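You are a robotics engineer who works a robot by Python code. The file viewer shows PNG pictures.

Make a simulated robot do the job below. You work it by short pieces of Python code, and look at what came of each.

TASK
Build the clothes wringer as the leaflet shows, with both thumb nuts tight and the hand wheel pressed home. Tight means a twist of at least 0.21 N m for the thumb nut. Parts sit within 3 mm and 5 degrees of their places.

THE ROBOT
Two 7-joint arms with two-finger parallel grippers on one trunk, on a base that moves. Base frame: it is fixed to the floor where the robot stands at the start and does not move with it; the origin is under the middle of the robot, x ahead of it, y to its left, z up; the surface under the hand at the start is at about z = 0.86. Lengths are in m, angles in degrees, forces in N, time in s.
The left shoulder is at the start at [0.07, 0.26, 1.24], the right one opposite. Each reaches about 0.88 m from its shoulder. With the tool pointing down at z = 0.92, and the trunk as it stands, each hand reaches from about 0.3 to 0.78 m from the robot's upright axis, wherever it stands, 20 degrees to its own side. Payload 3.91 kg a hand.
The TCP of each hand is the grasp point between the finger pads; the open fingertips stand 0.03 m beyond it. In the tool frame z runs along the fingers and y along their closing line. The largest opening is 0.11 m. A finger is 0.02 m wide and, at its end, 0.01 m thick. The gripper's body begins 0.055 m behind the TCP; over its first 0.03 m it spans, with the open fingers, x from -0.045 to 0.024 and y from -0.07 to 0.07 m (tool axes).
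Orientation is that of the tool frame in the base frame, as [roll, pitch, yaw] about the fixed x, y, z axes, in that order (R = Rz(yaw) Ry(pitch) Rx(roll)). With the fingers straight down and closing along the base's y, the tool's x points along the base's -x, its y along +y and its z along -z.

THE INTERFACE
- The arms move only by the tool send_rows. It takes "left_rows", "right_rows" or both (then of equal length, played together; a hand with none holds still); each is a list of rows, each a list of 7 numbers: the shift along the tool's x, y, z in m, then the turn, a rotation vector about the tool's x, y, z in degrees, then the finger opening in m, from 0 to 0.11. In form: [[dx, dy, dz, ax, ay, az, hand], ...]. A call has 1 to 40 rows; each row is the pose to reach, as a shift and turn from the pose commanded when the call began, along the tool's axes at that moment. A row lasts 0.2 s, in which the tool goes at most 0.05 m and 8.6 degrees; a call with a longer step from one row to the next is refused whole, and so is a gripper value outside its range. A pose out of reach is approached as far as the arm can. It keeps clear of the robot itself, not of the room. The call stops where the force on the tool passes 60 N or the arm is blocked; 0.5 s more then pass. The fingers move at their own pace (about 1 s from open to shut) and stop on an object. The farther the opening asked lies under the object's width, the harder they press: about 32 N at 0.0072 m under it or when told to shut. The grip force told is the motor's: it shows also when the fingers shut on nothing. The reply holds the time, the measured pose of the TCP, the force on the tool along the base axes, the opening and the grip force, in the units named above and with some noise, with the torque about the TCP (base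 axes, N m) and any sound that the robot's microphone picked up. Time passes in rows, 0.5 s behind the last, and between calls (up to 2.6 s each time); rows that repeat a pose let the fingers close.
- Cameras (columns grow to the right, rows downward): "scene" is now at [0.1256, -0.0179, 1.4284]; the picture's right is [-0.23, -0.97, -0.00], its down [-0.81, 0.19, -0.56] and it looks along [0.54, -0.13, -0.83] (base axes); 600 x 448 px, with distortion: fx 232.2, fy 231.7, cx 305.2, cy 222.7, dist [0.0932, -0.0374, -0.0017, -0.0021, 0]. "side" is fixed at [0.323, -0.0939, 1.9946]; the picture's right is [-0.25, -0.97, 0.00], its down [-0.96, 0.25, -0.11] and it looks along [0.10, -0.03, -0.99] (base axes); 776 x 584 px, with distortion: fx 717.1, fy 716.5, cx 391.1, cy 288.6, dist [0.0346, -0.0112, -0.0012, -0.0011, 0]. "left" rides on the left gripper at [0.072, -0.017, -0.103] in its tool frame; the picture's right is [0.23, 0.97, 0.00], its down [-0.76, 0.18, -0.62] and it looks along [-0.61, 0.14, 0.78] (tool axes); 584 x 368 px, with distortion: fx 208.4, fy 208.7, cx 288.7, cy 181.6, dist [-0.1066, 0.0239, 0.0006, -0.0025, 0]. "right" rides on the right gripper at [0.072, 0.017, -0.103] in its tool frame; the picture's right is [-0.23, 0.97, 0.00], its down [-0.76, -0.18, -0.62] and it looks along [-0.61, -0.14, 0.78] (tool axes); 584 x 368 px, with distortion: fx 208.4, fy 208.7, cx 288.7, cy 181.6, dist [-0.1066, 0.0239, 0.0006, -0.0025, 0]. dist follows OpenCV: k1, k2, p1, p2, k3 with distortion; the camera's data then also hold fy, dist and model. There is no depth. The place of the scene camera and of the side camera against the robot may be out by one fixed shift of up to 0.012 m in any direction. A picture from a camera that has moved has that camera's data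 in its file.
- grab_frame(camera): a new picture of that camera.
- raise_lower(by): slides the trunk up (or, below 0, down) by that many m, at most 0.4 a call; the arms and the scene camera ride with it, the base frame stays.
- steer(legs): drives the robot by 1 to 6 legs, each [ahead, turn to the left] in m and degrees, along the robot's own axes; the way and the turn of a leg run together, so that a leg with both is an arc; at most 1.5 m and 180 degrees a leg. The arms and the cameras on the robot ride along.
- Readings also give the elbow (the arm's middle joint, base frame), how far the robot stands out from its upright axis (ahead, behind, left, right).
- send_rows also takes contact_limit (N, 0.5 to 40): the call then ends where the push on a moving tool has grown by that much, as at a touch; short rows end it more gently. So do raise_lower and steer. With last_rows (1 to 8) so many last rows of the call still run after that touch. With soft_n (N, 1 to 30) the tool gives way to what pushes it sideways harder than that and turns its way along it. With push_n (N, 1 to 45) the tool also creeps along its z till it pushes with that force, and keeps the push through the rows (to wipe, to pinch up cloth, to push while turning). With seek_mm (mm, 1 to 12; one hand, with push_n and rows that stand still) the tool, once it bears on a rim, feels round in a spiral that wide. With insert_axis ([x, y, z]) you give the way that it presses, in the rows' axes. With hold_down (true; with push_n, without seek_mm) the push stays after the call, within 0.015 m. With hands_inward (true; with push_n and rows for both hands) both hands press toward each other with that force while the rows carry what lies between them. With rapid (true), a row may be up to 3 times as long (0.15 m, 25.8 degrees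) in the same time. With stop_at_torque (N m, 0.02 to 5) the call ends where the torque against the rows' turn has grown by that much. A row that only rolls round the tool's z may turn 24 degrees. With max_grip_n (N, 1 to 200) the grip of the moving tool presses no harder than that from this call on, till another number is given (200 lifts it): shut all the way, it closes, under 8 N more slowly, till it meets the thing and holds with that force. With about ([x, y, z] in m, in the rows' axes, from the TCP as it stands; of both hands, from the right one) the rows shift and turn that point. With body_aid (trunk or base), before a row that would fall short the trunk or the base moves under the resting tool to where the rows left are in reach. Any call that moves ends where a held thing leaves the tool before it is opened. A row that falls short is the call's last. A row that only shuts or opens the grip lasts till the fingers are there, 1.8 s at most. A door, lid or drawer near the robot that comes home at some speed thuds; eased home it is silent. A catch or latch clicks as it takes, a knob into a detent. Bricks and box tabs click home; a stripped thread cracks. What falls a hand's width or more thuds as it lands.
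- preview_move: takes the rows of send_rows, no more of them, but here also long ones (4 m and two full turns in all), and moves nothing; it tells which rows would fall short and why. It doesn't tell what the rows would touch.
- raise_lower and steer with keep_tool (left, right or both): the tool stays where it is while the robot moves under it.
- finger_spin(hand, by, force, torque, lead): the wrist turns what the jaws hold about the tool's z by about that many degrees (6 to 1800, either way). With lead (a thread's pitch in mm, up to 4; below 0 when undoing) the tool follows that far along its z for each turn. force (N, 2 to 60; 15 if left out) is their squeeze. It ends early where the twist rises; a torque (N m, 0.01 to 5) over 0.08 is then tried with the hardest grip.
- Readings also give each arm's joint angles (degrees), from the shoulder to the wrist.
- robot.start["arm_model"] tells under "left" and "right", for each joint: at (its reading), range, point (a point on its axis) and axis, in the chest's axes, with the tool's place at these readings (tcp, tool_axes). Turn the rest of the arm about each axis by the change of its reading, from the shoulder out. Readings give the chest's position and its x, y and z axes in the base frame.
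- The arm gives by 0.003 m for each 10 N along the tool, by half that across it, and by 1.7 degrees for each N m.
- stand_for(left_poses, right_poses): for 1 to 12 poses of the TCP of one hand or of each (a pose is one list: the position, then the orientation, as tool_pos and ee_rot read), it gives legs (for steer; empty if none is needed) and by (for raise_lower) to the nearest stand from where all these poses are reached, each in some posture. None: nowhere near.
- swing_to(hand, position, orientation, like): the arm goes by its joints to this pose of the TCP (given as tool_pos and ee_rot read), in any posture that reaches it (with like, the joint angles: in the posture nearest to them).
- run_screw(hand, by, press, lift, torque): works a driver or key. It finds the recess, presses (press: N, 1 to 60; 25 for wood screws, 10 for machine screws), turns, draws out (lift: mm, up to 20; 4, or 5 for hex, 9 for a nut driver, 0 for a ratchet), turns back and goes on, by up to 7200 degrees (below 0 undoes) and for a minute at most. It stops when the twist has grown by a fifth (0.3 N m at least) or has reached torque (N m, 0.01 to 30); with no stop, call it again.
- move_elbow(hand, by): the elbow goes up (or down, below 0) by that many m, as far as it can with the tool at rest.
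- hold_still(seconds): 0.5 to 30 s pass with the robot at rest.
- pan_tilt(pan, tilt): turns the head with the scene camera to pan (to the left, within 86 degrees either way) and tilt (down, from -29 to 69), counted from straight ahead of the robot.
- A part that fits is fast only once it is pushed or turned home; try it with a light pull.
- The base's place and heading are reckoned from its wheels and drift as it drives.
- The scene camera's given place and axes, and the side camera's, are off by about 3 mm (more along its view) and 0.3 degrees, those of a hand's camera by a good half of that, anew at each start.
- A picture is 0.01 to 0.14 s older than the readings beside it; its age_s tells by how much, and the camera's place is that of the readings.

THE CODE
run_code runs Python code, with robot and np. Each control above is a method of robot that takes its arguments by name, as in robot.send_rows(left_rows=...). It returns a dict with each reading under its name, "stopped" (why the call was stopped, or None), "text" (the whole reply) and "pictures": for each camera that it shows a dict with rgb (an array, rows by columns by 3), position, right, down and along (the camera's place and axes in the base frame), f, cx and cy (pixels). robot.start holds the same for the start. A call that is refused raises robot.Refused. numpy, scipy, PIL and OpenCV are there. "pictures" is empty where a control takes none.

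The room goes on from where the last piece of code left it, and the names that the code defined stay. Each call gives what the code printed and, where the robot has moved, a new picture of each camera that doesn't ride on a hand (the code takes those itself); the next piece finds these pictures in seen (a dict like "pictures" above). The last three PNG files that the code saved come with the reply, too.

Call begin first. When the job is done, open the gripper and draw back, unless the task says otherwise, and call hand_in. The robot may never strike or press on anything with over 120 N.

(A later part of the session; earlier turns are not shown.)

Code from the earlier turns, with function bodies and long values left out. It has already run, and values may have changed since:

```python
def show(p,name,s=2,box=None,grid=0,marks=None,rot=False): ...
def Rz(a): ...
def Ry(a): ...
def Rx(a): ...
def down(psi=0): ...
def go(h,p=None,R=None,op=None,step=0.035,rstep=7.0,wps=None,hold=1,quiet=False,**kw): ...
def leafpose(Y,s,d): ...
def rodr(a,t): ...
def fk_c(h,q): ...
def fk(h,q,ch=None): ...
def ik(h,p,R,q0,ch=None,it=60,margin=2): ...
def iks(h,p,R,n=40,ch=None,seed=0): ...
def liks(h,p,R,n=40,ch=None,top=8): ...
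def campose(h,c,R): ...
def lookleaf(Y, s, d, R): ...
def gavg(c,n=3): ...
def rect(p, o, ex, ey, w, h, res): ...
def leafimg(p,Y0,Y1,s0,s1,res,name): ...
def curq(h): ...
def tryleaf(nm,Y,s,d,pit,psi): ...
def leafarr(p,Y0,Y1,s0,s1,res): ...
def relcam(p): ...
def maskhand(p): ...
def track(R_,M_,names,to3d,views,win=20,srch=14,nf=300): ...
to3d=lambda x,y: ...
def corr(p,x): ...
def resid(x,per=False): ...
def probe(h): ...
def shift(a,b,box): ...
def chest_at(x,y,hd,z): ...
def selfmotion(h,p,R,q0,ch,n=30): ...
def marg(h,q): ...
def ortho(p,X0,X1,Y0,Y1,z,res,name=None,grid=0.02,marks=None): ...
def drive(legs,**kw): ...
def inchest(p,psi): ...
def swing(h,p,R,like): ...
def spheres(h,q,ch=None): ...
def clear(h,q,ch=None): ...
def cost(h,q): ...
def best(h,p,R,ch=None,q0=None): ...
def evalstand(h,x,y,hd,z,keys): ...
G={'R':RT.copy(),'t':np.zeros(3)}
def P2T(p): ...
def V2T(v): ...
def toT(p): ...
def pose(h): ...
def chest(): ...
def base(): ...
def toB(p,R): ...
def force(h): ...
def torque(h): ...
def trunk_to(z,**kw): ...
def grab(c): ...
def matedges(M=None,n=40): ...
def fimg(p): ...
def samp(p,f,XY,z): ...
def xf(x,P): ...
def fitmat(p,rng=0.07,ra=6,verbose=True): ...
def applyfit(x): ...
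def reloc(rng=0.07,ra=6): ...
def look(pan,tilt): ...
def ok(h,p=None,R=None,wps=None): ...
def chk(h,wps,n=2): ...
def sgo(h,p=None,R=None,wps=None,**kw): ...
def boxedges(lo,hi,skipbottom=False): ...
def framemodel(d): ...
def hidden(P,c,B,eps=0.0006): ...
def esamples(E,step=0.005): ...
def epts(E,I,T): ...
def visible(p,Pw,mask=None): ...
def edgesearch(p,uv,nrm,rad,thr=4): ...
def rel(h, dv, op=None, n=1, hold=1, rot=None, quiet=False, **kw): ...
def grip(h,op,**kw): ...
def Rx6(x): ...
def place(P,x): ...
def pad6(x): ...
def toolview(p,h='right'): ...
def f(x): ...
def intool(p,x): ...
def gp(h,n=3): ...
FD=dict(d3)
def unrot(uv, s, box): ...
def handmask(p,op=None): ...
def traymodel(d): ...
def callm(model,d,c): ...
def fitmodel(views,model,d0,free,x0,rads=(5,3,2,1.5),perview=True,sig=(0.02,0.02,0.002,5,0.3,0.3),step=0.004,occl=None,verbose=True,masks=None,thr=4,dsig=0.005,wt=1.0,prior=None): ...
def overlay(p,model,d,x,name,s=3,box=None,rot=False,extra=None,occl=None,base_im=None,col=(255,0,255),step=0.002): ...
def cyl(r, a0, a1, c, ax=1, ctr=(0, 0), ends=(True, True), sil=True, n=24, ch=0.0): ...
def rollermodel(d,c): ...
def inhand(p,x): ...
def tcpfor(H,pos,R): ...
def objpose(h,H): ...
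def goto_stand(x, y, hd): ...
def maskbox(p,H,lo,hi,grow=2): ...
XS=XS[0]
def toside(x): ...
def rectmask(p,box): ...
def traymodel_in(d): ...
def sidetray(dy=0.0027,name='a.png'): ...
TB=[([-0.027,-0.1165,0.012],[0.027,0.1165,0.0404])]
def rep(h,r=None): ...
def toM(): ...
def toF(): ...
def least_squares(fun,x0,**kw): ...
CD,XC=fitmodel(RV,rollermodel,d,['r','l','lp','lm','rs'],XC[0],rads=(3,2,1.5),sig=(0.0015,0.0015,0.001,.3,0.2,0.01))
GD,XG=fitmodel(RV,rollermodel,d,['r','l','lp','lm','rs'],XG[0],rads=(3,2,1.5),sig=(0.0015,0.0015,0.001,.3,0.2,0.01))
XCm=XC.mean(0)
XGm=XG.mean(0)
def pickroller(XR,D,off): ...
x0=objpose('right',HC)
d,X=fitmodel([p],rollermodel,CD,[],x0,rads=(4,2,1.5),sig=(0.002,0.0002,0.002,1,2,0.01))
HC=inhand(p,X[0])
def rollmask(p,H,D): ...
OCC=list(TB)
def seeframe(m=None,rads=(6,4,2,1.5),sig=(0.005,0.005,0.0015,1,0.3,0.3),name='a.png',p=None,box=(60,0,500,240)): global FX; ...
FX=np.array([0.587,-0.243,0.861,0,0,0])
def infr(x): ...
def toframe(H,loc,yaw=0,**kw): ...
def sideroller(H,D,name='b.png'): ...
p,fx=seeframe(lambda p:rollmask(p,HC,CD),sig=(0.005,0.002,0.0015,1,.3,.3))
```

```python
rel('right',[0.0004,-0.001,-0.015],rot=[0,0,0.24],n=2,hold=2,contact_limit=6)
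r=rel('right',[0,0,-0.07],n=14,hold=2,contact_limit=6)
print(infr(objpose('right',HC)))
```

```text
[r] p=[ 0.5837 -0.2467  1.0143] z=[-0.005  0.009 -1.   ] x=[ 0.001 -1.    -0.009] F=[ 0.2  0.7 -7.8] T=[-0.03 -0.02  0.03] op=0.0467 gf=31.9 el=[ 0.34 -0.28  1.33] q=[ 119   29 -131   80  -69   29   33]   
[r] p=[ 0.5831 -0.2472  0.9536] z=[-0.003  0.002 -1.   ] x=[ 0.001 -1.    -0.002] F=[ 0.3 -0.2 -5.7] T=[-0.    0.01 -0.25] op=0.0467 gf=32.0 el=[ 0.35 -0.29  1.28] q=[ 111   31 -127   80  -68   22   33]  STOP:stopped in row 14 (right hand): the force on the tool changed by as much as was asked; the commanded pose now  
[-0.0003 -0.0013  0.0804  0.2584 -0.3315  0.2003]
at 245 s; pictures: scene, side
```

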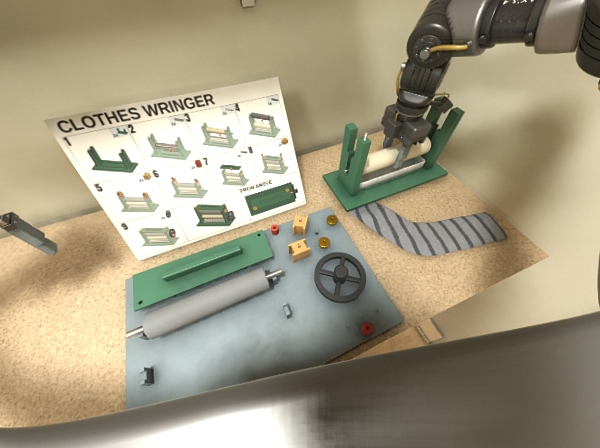

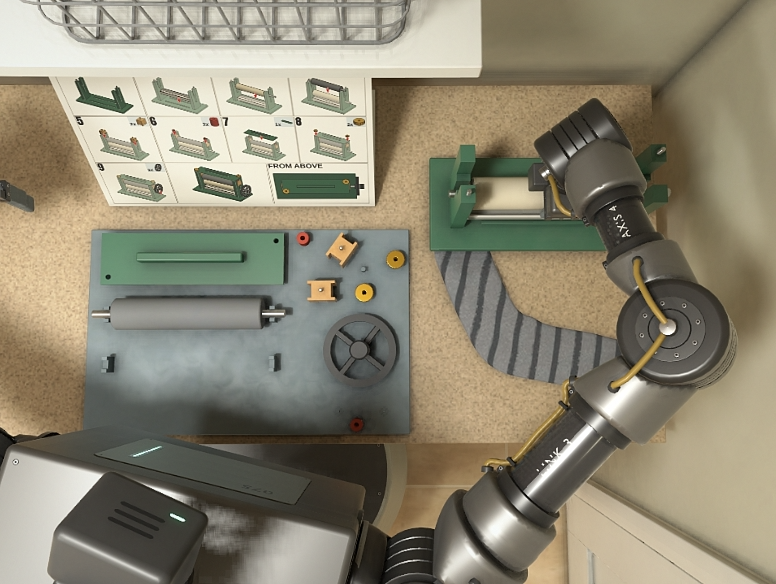

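```python
rel('right',[0,0,-0.003],rot=[0,0,-0.3],n=2,hold=3); print(infr(objpose('right',HC)))
if force('right')[2]<-2: rel('right',[0,0,-0.002],n=2,hold=3); print(infr(objpose('right',HC)))
assert force('right')[2]>-3
grip('right',0.07)
rel('right',[0,0,0.06],n=3,hold=0)
sgo('right',[0.575,-0.245,1.08],down(90),op=0.11)
sgo('right',[0.56,-0.24,1.10],down(170),hold=2)
def rollocc(z): return [([-0.017,-0.112,z-0.017],[0.017,0.112,z+0.017]),([-0.023,-0.112,z-0.009],[0.023,0.112,z+0.009]),([-0.009,-0.112,z-0.023],[0.009,0.112,z+0.023]),([-0.005,-0.183,z-0.005],[0.005,0.146,z+0.005])]
OCC=TB+rollocc(0.079)
p,fx=seeframe(name=None)
def shiftboxes(B,dv): return [(np.array(lo)+dv,np.array(hi)+dv) for lo,hi in B]
def checkroller(p,fx,D,z,name):
    xr=np.r_[place([0,0,z],fx),fx[3:]]; oc=shiftboxes(framemodel(FD)[1],np.array([0,0,-z]))
    d,X=fitmodel([p],rollermodel,D,[],xr,rads=(4,2,1.5),sig=(0.003,0.004,0.003,0.5,0.5,0.01),occl=oc)
    print('roller in frame',Rx6(fx).T@(X[0][:3]-fx[:3]),X[0][3:]-fx[3:])
    bx=(90,0,490,235); im=overlay(p,framemodel,FD,fx,None,3.5,box=bx,occl=OCC); overlay(p,rollermodel,D,X[0],name,3.5,box=bx,base_im=im,rot=True,col=(255,0,0),step=0.004,occl=oc)
checkroller(p,fx,CD,0.079,'a.png')
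```

```text
[r] p=[ 0.583  -0.2472  0.9535] z=[-0.002  0.002 -1.   ] x=[ 0.001 -1.    -0.002] F=[-0.2  0.4  3.3] T=[-0.25  0.03 -0.02] op=0.0467 gf=31.9 el=[ 0.35 -0.29  1.28] q=[ 111   31 -127   80  -68   22   33]   
[-0.0004 -0.0013  0.0803  0.2577 -0.3313  0.1003]
[r] p=[ 0.5831 -0.2473  0.9536] z=[-0.003  0.003 -1.   ] x=[ 0.001 -1.    -0.003] F=[0.3 0.1 0.6] T=[ 0.02 -0.01  0.01] op=0.0698 gf=0.1 el=[ 0.35 -0.29  1.29] q=[ 111   31 -127   80  -68   22   33]   
[r] p=[ 0.5847 -0.2463  1.0108] z=[-0.002  0.003 -1.   ] x=[ 0.001 -1.    -0.003] F=[ 0.  -0.2 -0.2] T=[ 0.02 -0.01 -0.04] op=0.0698 gf=0.0 el=[ 0.35 -0.28  1.32] q=[ 116   30 -126   79  -73   27   31]   
[r] p=[ 0.5771 -0.2471  1.0788] z=[-0.003  0.003 -1.   ] x=[ 0.001 -1.    -0.003] F=[ 0.  -0.9  0.9] T=[-0.01  0.04 -0.03] op=0.1098 gf=0.0 el=[ 0.33 -0.27  1.36] q=[ 125   28 -130   78  -76   34   29]   
[r] p=[ 0.5577 -0.2394  1.1   ] z=[ 0.003 -0.001 -1.   ] x=[ 0.985 -0.174  0.003] F=[-0.1 -1.2  0.5] T=[0.03 0.02 0.01] op=0.1098 gf=0.0 el=[ 0.31 -0.27  1.39] q=[ 131   29 -135   85  -71   37  -46]   
{} n [507] mad 0.18 [[ 0.5833 -0.2425  0.8595 -0.1903  0.1523  0.2545]]
{} n [144] mad 0.17 [[ 0.5838 -0.242   0.9381  0.0606  0.0034  0.2545]]
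roller in frame [0.0001 0.0007 0.0786] [ 0.2509 -0.1489  0.    ]
at 253 s; pictures: scene, side, a.png
```

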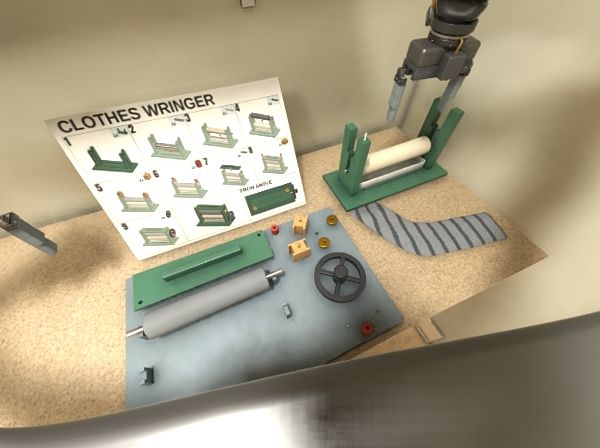

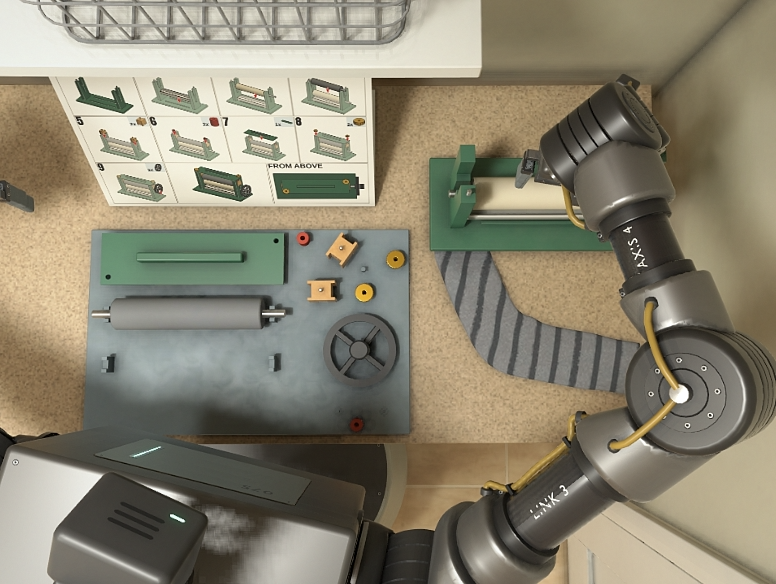

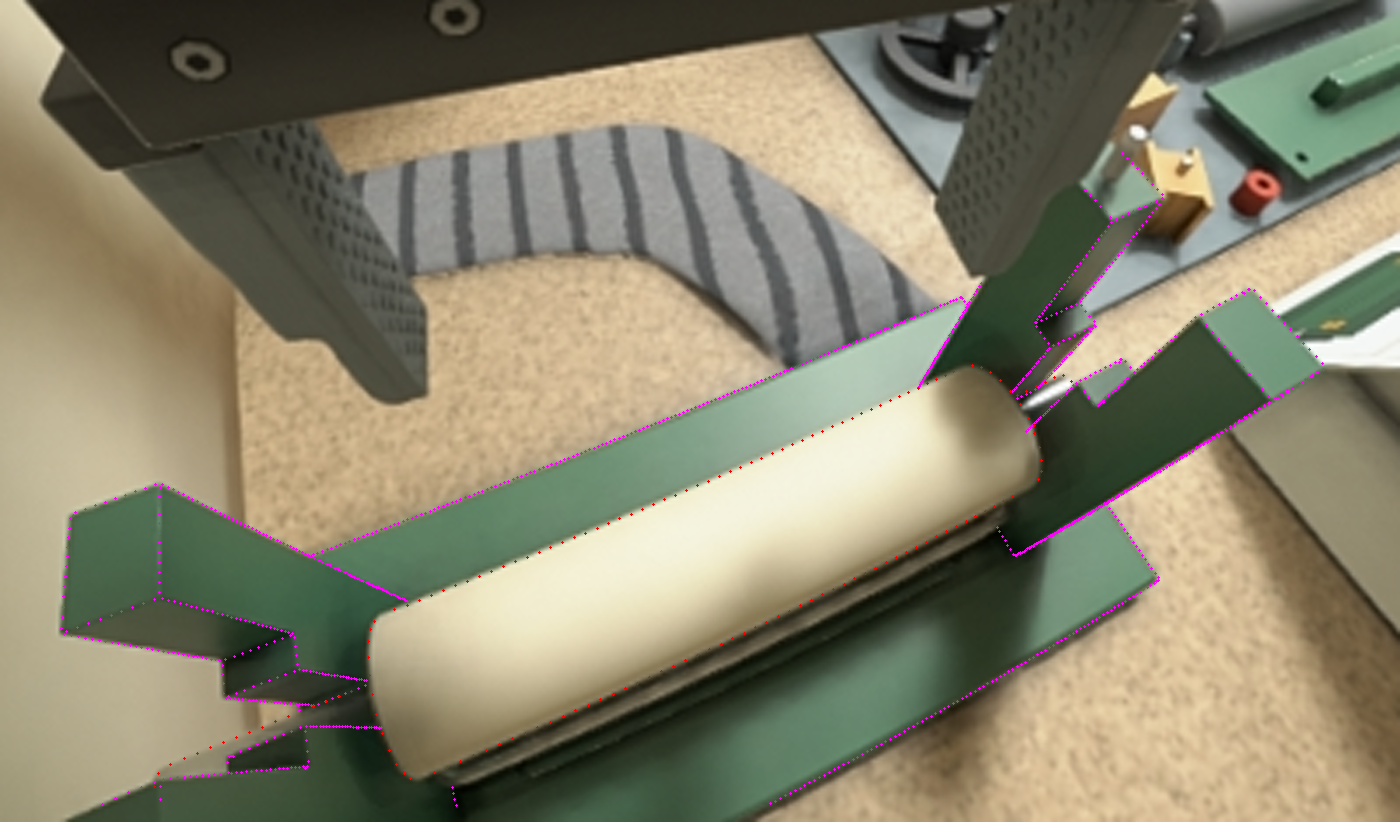

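```python
sgo('right',[0.50,-0.19,1.10],down(110)); sgo('right',[0.45,-0.04,1.06],down(90))
toM()
sgo('right',[0.40,0.22,1.02],down(90),hold=2,op=0.06)
p=gp('right'); d,X=fitmodel([p],rollermodel,GD,[],XGm,rads=(9,6,3,1.5),sig=(0.01,0.01,0.001,1.5,0.1,0.01)); overlay(p,rollermodel,GD,X[0],'a.png',3,rot=True)
XGm=X[0].copy(); XGm[4:]=0
```

```text
[r] p=[ 0.5012 -0.1894  1.0992] z=[ 0.     0.004 -1.   ] x=[ 0.338 -0.941 -0.003] F=[-0.3  0.4  1. ] T=[ 0.02  0.03 -0.02] op=0.1098 gf=0.1 el=[ 0.28 -0.29  1.39] q=[ 133   35 -124  105  -75   31   29]   
[r] p=[ 0.4495 -0.0384  1.0605] z=[-0.003 -0.007 -1.   ] x=[ 0.005 -1.     0.007] F=[0.  1.1 0.2] T=[0. 0. 0.] op=0.1098 gf=0.1 el=[ 0.33 -0.24  1.39] q=[ 128   25 -111  126  -67   25   85]   
legs [[-0.165 18.52 ]]
base [-0.0777  0.2448  4.6805] None []
mat fit [-2.  -2.5] 0.12 n [39, 10, 28, 39] res [0.3, 1.1, 1.6, 0.7]
base now [-0.0713  0.2435  4.5638]
[r] p=[0.3985 0.2209 1.0203] z=[-0.002 -0.002 -1.   ] x=[-0.001 -1.     0.002] F=[ 0.  -0.4  0.5] T=[ 0.02 -0.04  0.01] op=0.0603 gf=0.2 el=[ 0.36 -0.01  1.36] q=[ 119    8 -110  107  -66   23  104]   
{} n [115] mad 0.18 [[ 0.4165  0.2966  0.8979  0.295  -0.0072 -0.    ]]
at 263 s; pictures: scene, side, a.png
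```

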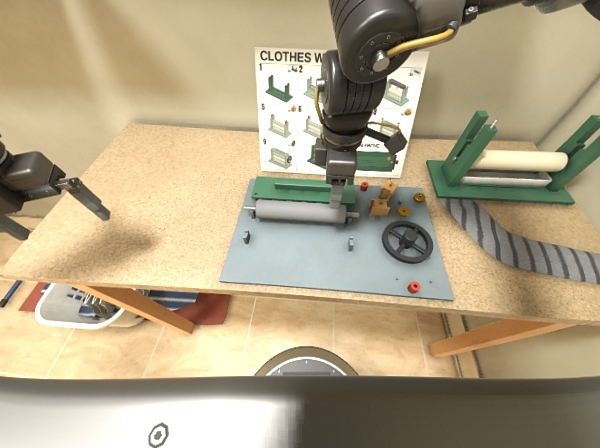

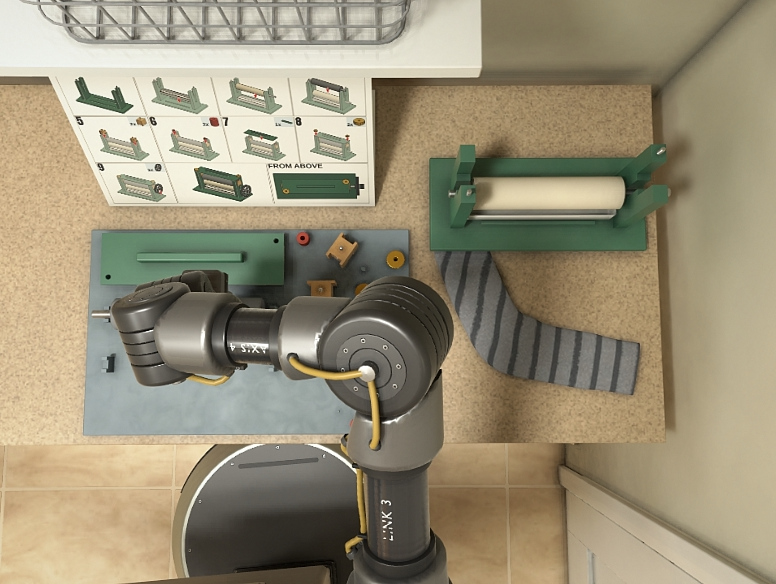

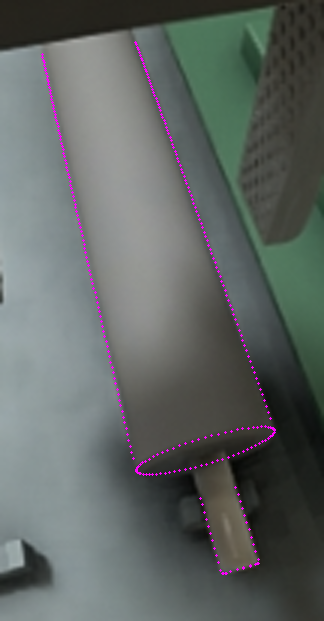

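```python
XR=XGm.copy(); g=place([0,0,0],XR)
sgo('right',[g[0],g[1],0.96],down(90+XR[3]),hold=2,op=0.061)
p=gp('right'); d,X=fitmodel([p],rollermodel,GD,[],XR,rads=(4,2,1.5),sig=(0.003,0.0005,0.001,.5,0.1,0.01)); XR=X[0].copy(); XR[4:]=0
r=go('right',[XR[0],XR[1],XR[2]+0.015],down(90+XR[3]),contact_limit=6,hold=2)
assert not r['stopped']
grip('right',0.0); pg=pose('right'); print('roller centre from TCP',XR[:3]-pg[0])
HG=(pg[1].T@(XR[:3]-pg[0]),pg[1].T@Rx6(XR))
rel('right',[0,0,0.03],n=6,hold=4)
p=gp('right'); x0=objpose('right',HG)
d,X=fitmodel([p],rollermodel,GD,[],x0,rads=(4,2,1.5),sig=(0.002,0.0002,0.002,1,1,0.01)); print(x0); overlay(p,rollermodel,GD,X[0],'b.png',3,rot=True);
HG=inhand(p,X[0]); print(HG)
```

```text
[r] p=[0.4159 0.2935 0.9597] z=[ 0.002  0.004 -1.   ] x=[ 0.008 -1.    -0.003] F=[-1.1 -0.2  0. ] T=[ 0.03 -0.   -0.01] op=0.0603 gf=0.0 el=[0.37 0.07 1.31] q=[ 111   -4 -113   93  -64   20  101]   
{} n [91] mad 0.12 [[ 0.416   0.2966  0.8976  0.1709  0.0047 -0.    ]]
[r] p=[0.4167 0.2971 0.9127] z=[ 0.002  0.    -1.   ] x=[ 0.001 -1.     0.   ] F=[-0.4  0.3  0.6] T=[0.01 0.03 0.  ] op=0.0603 gf=0.0 el=[0.37 0.08 1.27] q=[ 107   -6 -116   91  -62   16  101]   
[r] p=[0.4169 0.2974 0.9125] z=[-0.007  0.003 -1.   ] x=[ 0.001 -1.    -0.003] F=[0.9 2.4 0.3] T=[ 0.04  0.01 -0.02] op=0.0466 gf=32.3 el=[0.38 0.08 1.27] q=[ 106   -6 -116   91  -62   16  101]   
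roller centre from TCP [-0.0009 -0.0008 -0.0149]
[r] p=[0.417  0.2995 0.9413] z=[-0.007  0.002 -1.   ] x=[-0.001 -1.    -0.002] F=[-0.3  0.1 -5.7] T=[-0.02  0.01 -0.01] op=0.0466 gf=31.4 el=[0.37 0.08 1.29] q=[ 109   -5 -114   91  -64   19  101]   
{} n [44] mad 0.1 [[ 0.4169  0.2986  0.9263  0.2065 -0.364   0.0002]]
[ 0.4161  0.2986  0.9264  0.0709 -0.1     0.0002]
(array([0.0008, 0.    , 0.015 ]), array([[-0.0042, -1.    , -0.0081],
       [-1.    ,  0.0042,  0.007 ],
       [-0.007 ,  0.0081, -0.9999]]))
at 271 s; pictures: scene, side, b.png
```

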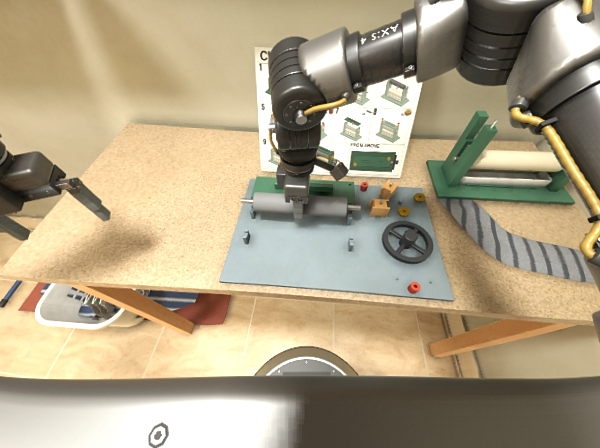

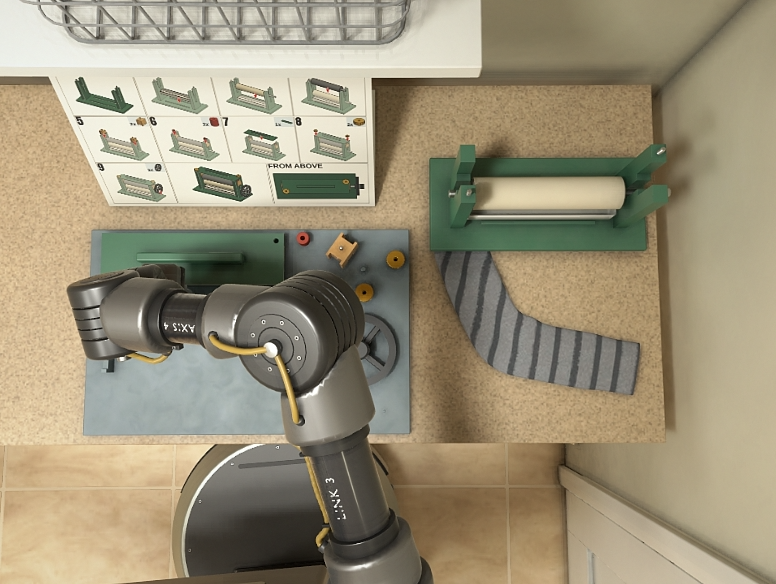

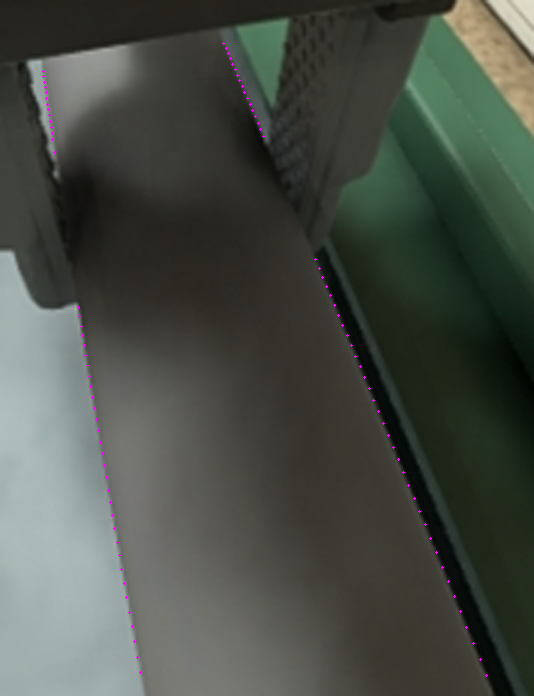

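```python
HG=(HG[0],np.array([[0,-1,0],[-1,0,0],[0,0,-1.]]))
sgo('right',wps=[([0.40,0.28,1.04],None),([0.33,0.10,1.04],down(105))],step=0.03)
toF()
sgo('right',wps=[([0.46,-0.10,1.10],down(90)),([0.50,-0.245,1.107],down(90))],step=0.03,hold=2)
p,fx=seeframe(lambda p:rollmask(p,HG,GD),rads=(9,6,3,1.5),sig=(0.01,0.01,0.0015,1.5,.3,.3))
assert np.abs(FX[:2]-[0.585,-0.243]).max()<0.009
toframe(HG,[0,0,0.232],hold=2,step=0.025)
loc=sideroller(HG,GD)
r=toframe(HG,[0,-0.001,0.15],contact_limit=5,hold=2)
loc=sideroller(HG,GD)
```

```text
[r] p=[0.3301 0.1002 1.0432] z=[ 0.009 -0.008 -1.   ] x=[ 0.258 -0.966  0.01 ] F=[ 0.8  0.5 -6.1] T=[0.02 0.   0.01] op=0.0466 gf=32.1 el=[ 0.32 -0.13  1.38] q=[ 126   26 -108  134  -68   21   97]   
legs [[  0.162 -18.564]]
base [  0.087    0.2305 -14.7362] None []
mat fit [ 7.9 -7.8] -0.49 n [0, 24, 29, 32] res [None, 0.1, 0.9, 0.9]
base now [  0.0812   0.2297 -14.243 ]
[r] p=[ 0.5021 -0.2443  1.1066] z=[-0.005  0.003 -1.   ] x=[ 0.001 -1.    -0.003] F=[-1.   0.6 -7. ] T=[-0.02  0.04 -0.02] op=0.0466 gf=31.6 el=[ 0.26 -0.3   1.4 ] q=[ 136   37 -133   98  -74   34   38]   
{} n [137] mad 0.14 [[ 0.5848 -0.2424  0.8594 -0.0114 -0.0322  0.1284]]
[r] p=[ 0.5839 -0.2443  1.1057] z=[ 0.002 -0.003 -1.   ] x=[ 0.001 -1.     0.003] F=[ 0.4  0.  -6.8] T=[-0.01  0.01  0.03] op=0.0466 gf=32.0 el=[ 0.33 -0.24  1.39] q=[ 129   25 -136   76  -73   40   29]   
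side cam [-0.0004 -0.0017  0.2312] yaw -0.02  robot [-0.0009 -0.0027  0.2312  0.0684 -0.2    -0.1   ]
[r] p=[ 0.586  -0.2413  1.025 ] z=[ 0.002 -0.003 -1.   ] x=[ 0.001 -1.     0.003] F=[-0.2  0.9 -6. ] T=[0.01 0.   0.01] op=0.0466 gf=31.8 el=[ 0.34 -0.27  1.34] q=[ 120   29 -130   80  -70   29   33]   
side cam [-0.0006  0.0002  0.1505] yaw -0.02  robot [ 0.0012  0.0002  0.1505  0.0684 -0.2    -0.1   ]
at 286 s; pictures: scene, side, a.png, b.png
```

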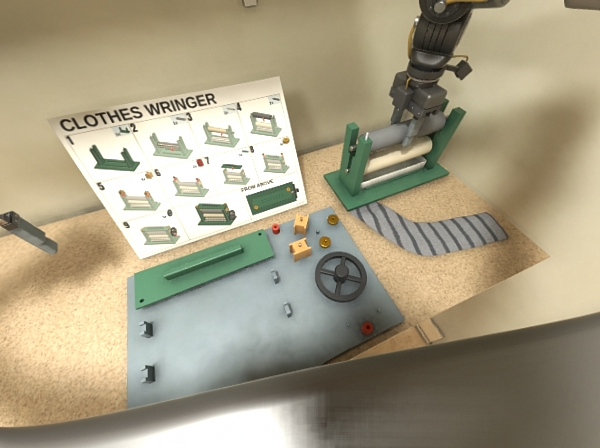

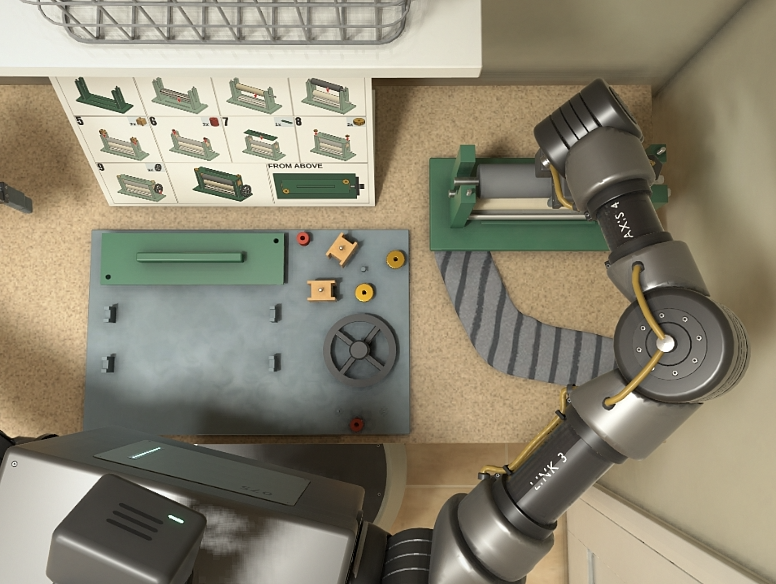

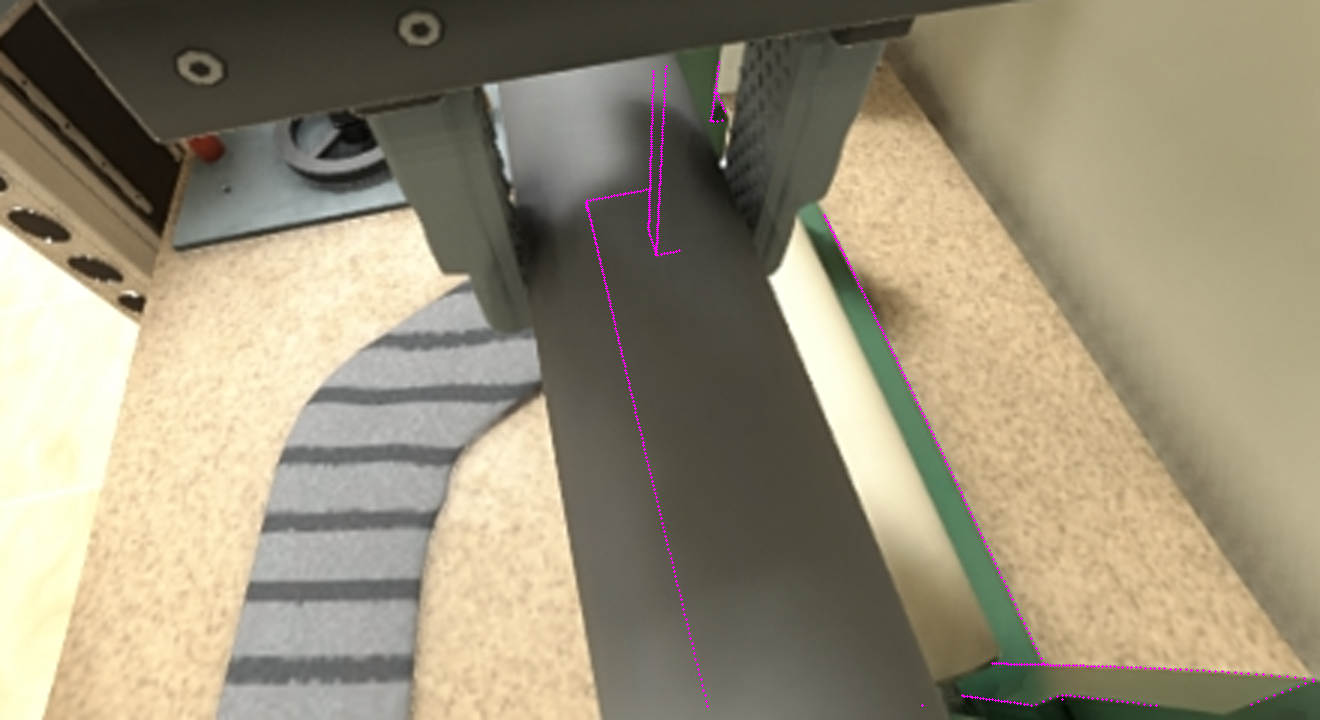

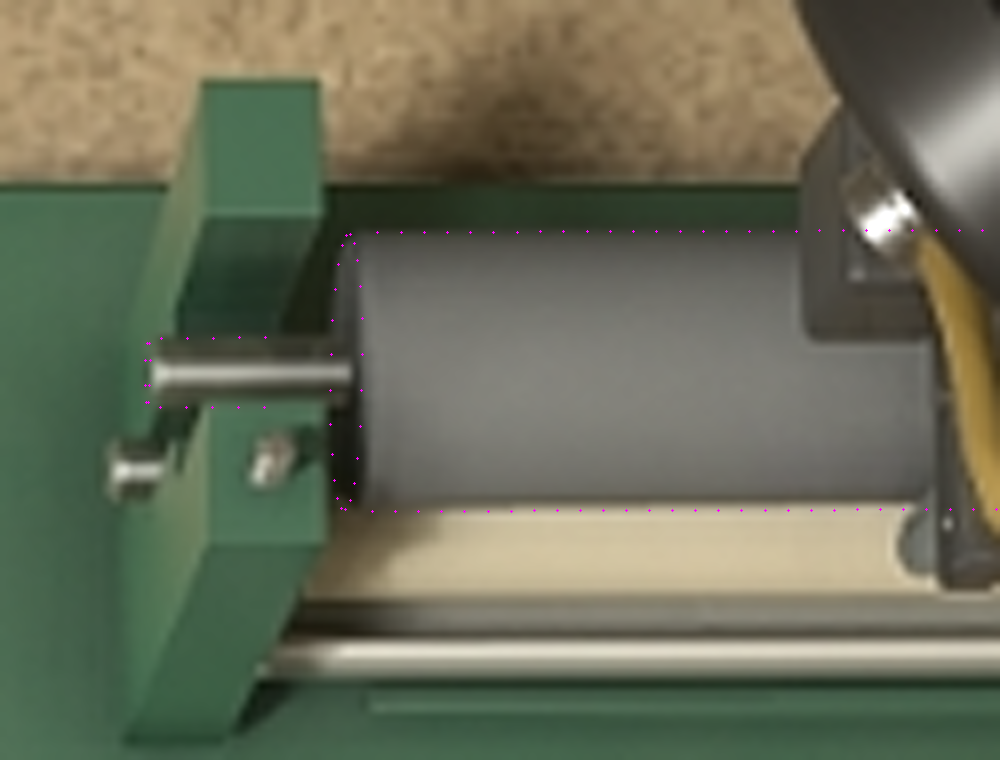

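```python
r=rel('right',[0,0.0005,-0.032],n=10,hold=2,contact_limit=7); print(infr(objpose('right',HG)))
for i in range(2):
    if force('right')[2]<-2: rel('right',[0,0,-0.002],n=2,hold=3); print(infr(objpose('right',HG)))
assert force('right')[2]>-3 and infr(objpose('right',HG))[2]<0.131
grip('right',0.07)
rel('right',[0,0,0.06],n=3,hold=0)
sgo('right',[0.575,-0.245,1.10],down(90),op=0.11)
sgo('right',[0.56,-0.24,1.12],down(170),hold=2)
OCC=TB+rollocc(0.079)+rollocc(0.127)
p,fx=seeframe(name=None); checkroller(p,fx,GD,0.127,'a.png')
```

```text
[r] p=[ 0.5846 -0.2425  1.0021] z=[ 0.004  0.002 -1.   ] x=[-0.006 -1.    -0.002] F=[ 0.2 -0.  -4.2] T=[-0.21 -0.   -0.06] op=0.0466 gf=31.6 el=[ 0.34 -0.28  1.32] q=[ 118   30 -130   81  -68   27   34]  STOP:stopped in row 10 (right hand): the force on the tool changed by as much as was asked; the commanded pose now  
[-0.0002 -0.0009  0.1276 -0.3316  0.1    -0.2   ]
[r] p=[ 0.5844 -0.2417  1.0005] z=[ 0.004  0.002 -1.   ] x=[-0.006 -1.    -0.002] F=[-1.2 -0.5 -2.7] T=[-0.14  0.02  0.05] op=0.0466 gf=32.1 el=[ 0.35 -0.28  1.32] q=[ 118   30 -130   81  -68   27   34]   
[-0.0004 -0.0001  0.126  -0.3316  0.1    -0.2   ]
[r] p=[ 0.5842 -0.2417  1.0004] z=[ 0.004  0.002 -1.   ] x=[-0.006 -1.    -0.002] F=[-0.1 -0.2  3.1] T=[0.06 0.06 0.  ] op=0.0466 gf=32.4 el=[ 0.35 -0.28  1.32] q=[ 117   30 -130   81  -68   27   34]   
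[-0.0006 -0.0001  0.1259 -0.3316  0.1    -0.2   ]
[r] p=[ 0.5841 -0.2413  1.0008] z=[ 0.004  0.002 -1.   ] x=[-0.006 -1.    -0.002] F=[-0.3 -0.7  0.3] T=[ 0.01 -0.02  0.02] op=0.07 gf=0.0 el=[ 0.35 -0.28  1.32] q=[ 118   30 -130   81  -69   27   34]   
[r] p=[ 0.5837 -0.2406  1.0583] z=[ 0.004  0.002 -1.   ] x=[-0.006 -1.    -0.002] F=[-0.6 -0.2 -0.3] T=[-0.01  0.03 -0.01] op=0.07 gf=0.1 el=[ 0.34 -0.27  1.35] q=[ 123   28 -129   78  -74   32   31]   
[r] p=[ 0.5753 -0.2435  1.1003] z=[ 0.002 -0.005 -1.   ] x=[ 0.003 -1.     0.005] F=[-0.6 -1.   0.3] T=[ 0.   -0.04  0.03] op=0.1098 gf=0.0 el=[ 0.33 -0.26  1.37] q=[ 127   28 -130   77  -78   36   27]   
[r] p=[ 0.5617 -0.2419  1.1188] z=[-0.002  0.    -1.   ] x=[ 0.985 -0.174 -0.002] F=[-0.7  0.6 -0.2] T=[-0.04  0.01  0.01] op=0.1098 gf=0.0 el=[ 0.31 -0.25  1.41] q=[ 134   26 -139   83  -70   41  -48]   
{} n [424] mad 0.24 [[ 0.5848 -0.2417  0.8593 -0.142   0.2053  0.2406]]
{} n [149] mad 0.1 [[ 0.5854 -0.2421  0.9843  0.0054  0.3723  0.2406]]
roller in frame [0.0001 0.0001 0.125 ] [ 0.1474  0.1669 -0.    ]
at 298 s; pictures: scene, side, a.png
```

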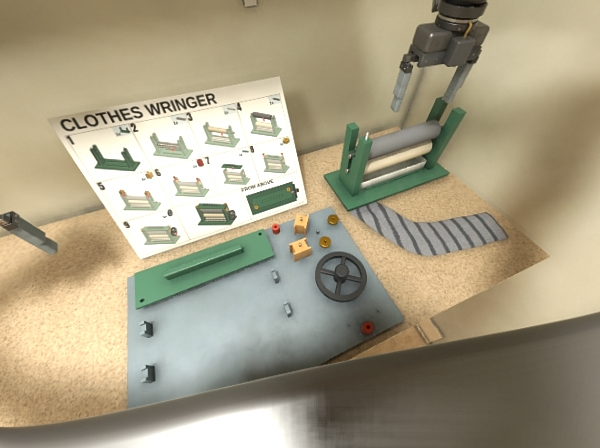

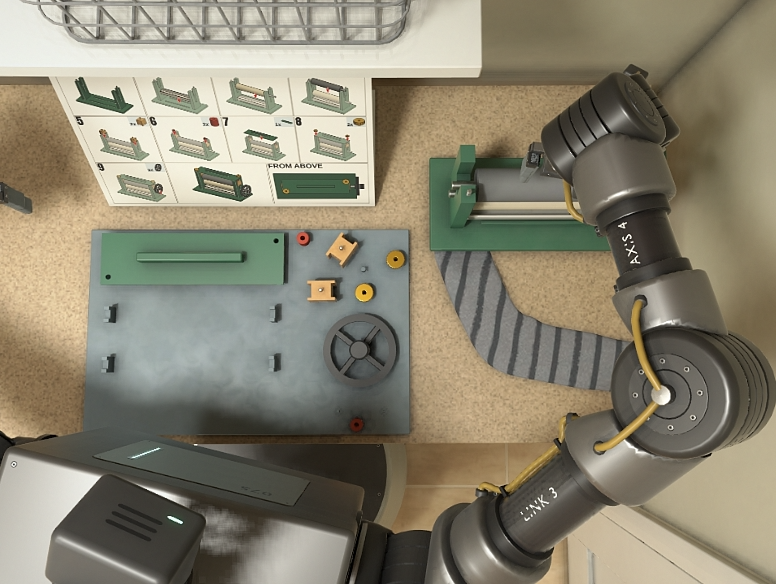

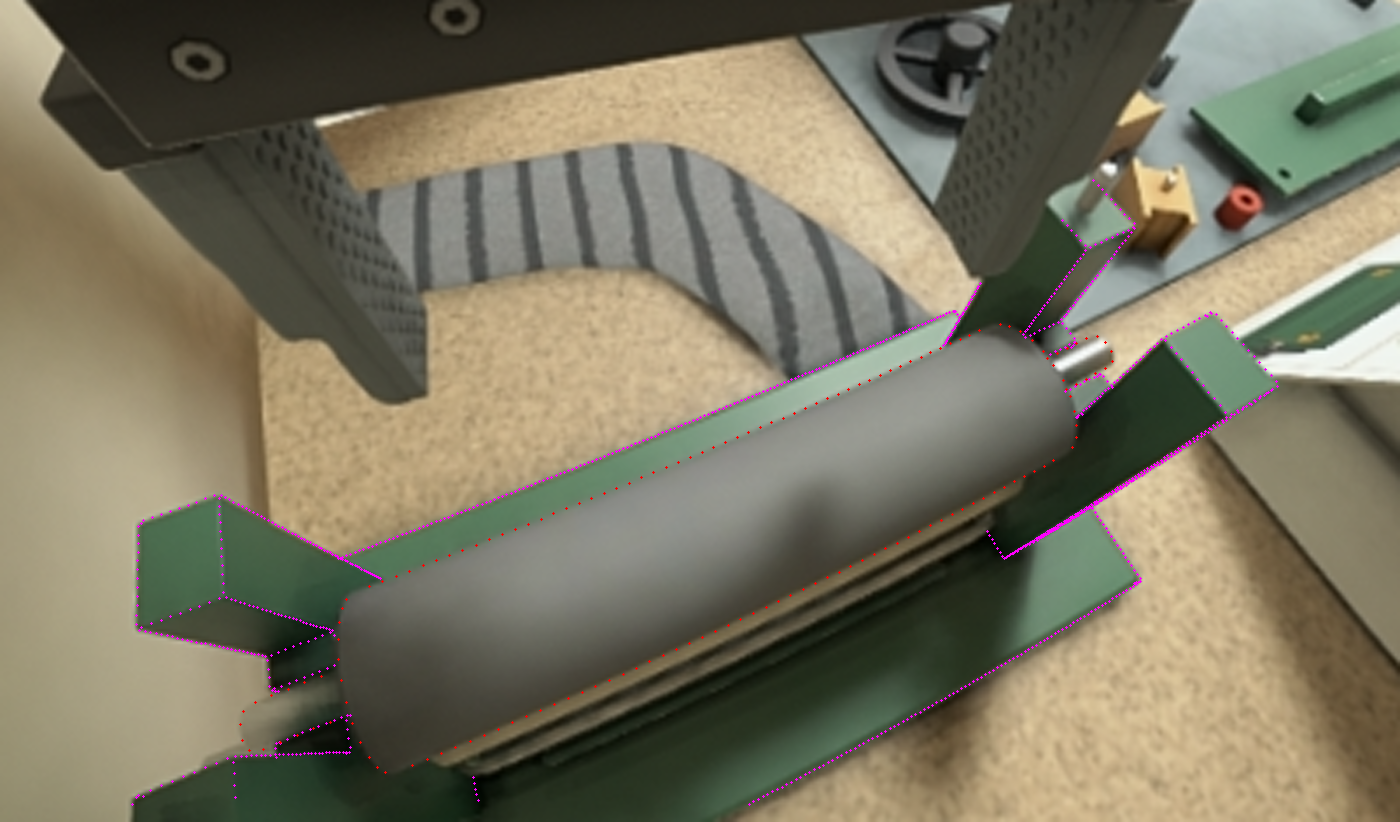

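```python
FNOM=np.array([0.5935,-0.2425])
def regframe():
    global FX
    dv=np.r_[FNOM-FX[:2],0]; G['t']=G['t']+dv; FX[:3]+=dv; print('shift',dv)
regframe()
sgo('right',[0.51,-0.17,1.11],down(130)); sgo('right',[0.47,-0.02,1.03],down(100))
BV=[]
sgo('right',[0.48,0.05,0.975],down(90),hold=2); BV.append(gp('right'))
sgo('right',[0.47,0.07,0.975],down(140),hold=2); BV.append(gp('right'))
sgo('right',[0.465,0.085,0.975],down(185),hold=2); BV.append(gp('right'))
for i,n in enumerate('abc'): show(BV[i],n+'.png',4,(150,0,450,215),rot=True)
```

```text
shift [ 0.0087 -0.0008  0.    ]
[r] p=[ 0.5108 -0.1701  1.1118] z=[ 0.     0.002 -1.   ] x=[ 0.646 -0.763 -0.002] F=[ 0.4 -0.4 -0.5] T=[0.   0.   0.02] op=0.1098 gf=0.0 el=[ 0.29 -0.28  1.4 ] q=[ 134   34 -123  105  -75   33   11]   
[r] p=[ 0.4695 -0.0192  1.0306] z=[-0.006  0.003 -1.   ] x=[ 0.173 -0.985 -0.003] F=[-0.1  0.4 -0.4] T=[ 0.01 -0.02  0.03] op=0.1098 gf=0.1 el=[ 0.37 -0.23  1.37] q=[ 123   22 -111  124  -66   21   77]   
[r] p=[0.4804 0.0501 0.9743] z=[ 0.003 -0.002 -1.   ] x=[-0.001 -1.     0.002] F=[-0.2  0.1  1.2] T=[-0.02 -0.01  0.02] op=0.1098 gf=0.1 el=[ 0.42 -0.16  1.34] q=[ 115   10 -112  120  -63   13   94]   
[r] p=[0.4709 0.0694 0.9731] z=[ 0.002 -0.004 -1.   ] x=[ 0.768 -0.641  0.003] F=[-0.3  0.5  0.2] T=[-0.04 -0.   -0.01] op=0.1098 gf=0.0 el=[ 0.42 -0.14  1.34] q=[ 117    7 -112  121  -61   14   48]   
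[r] p=[0.4638 0.0858 0.9769] z=[-0.001  0.007 -1.   ] x=[0.997 0.083 0.   ] F=[-1.  -0.3 -0.5] T=[0.   0.   0.02] op=0.1098 gf=0.0 el=[ 0.42 -0.13  1.35] q=[ 118    5 -112  121  -59   14    6]
at 307 s; pictures: scene, side, a.png, b.png, c.png
```

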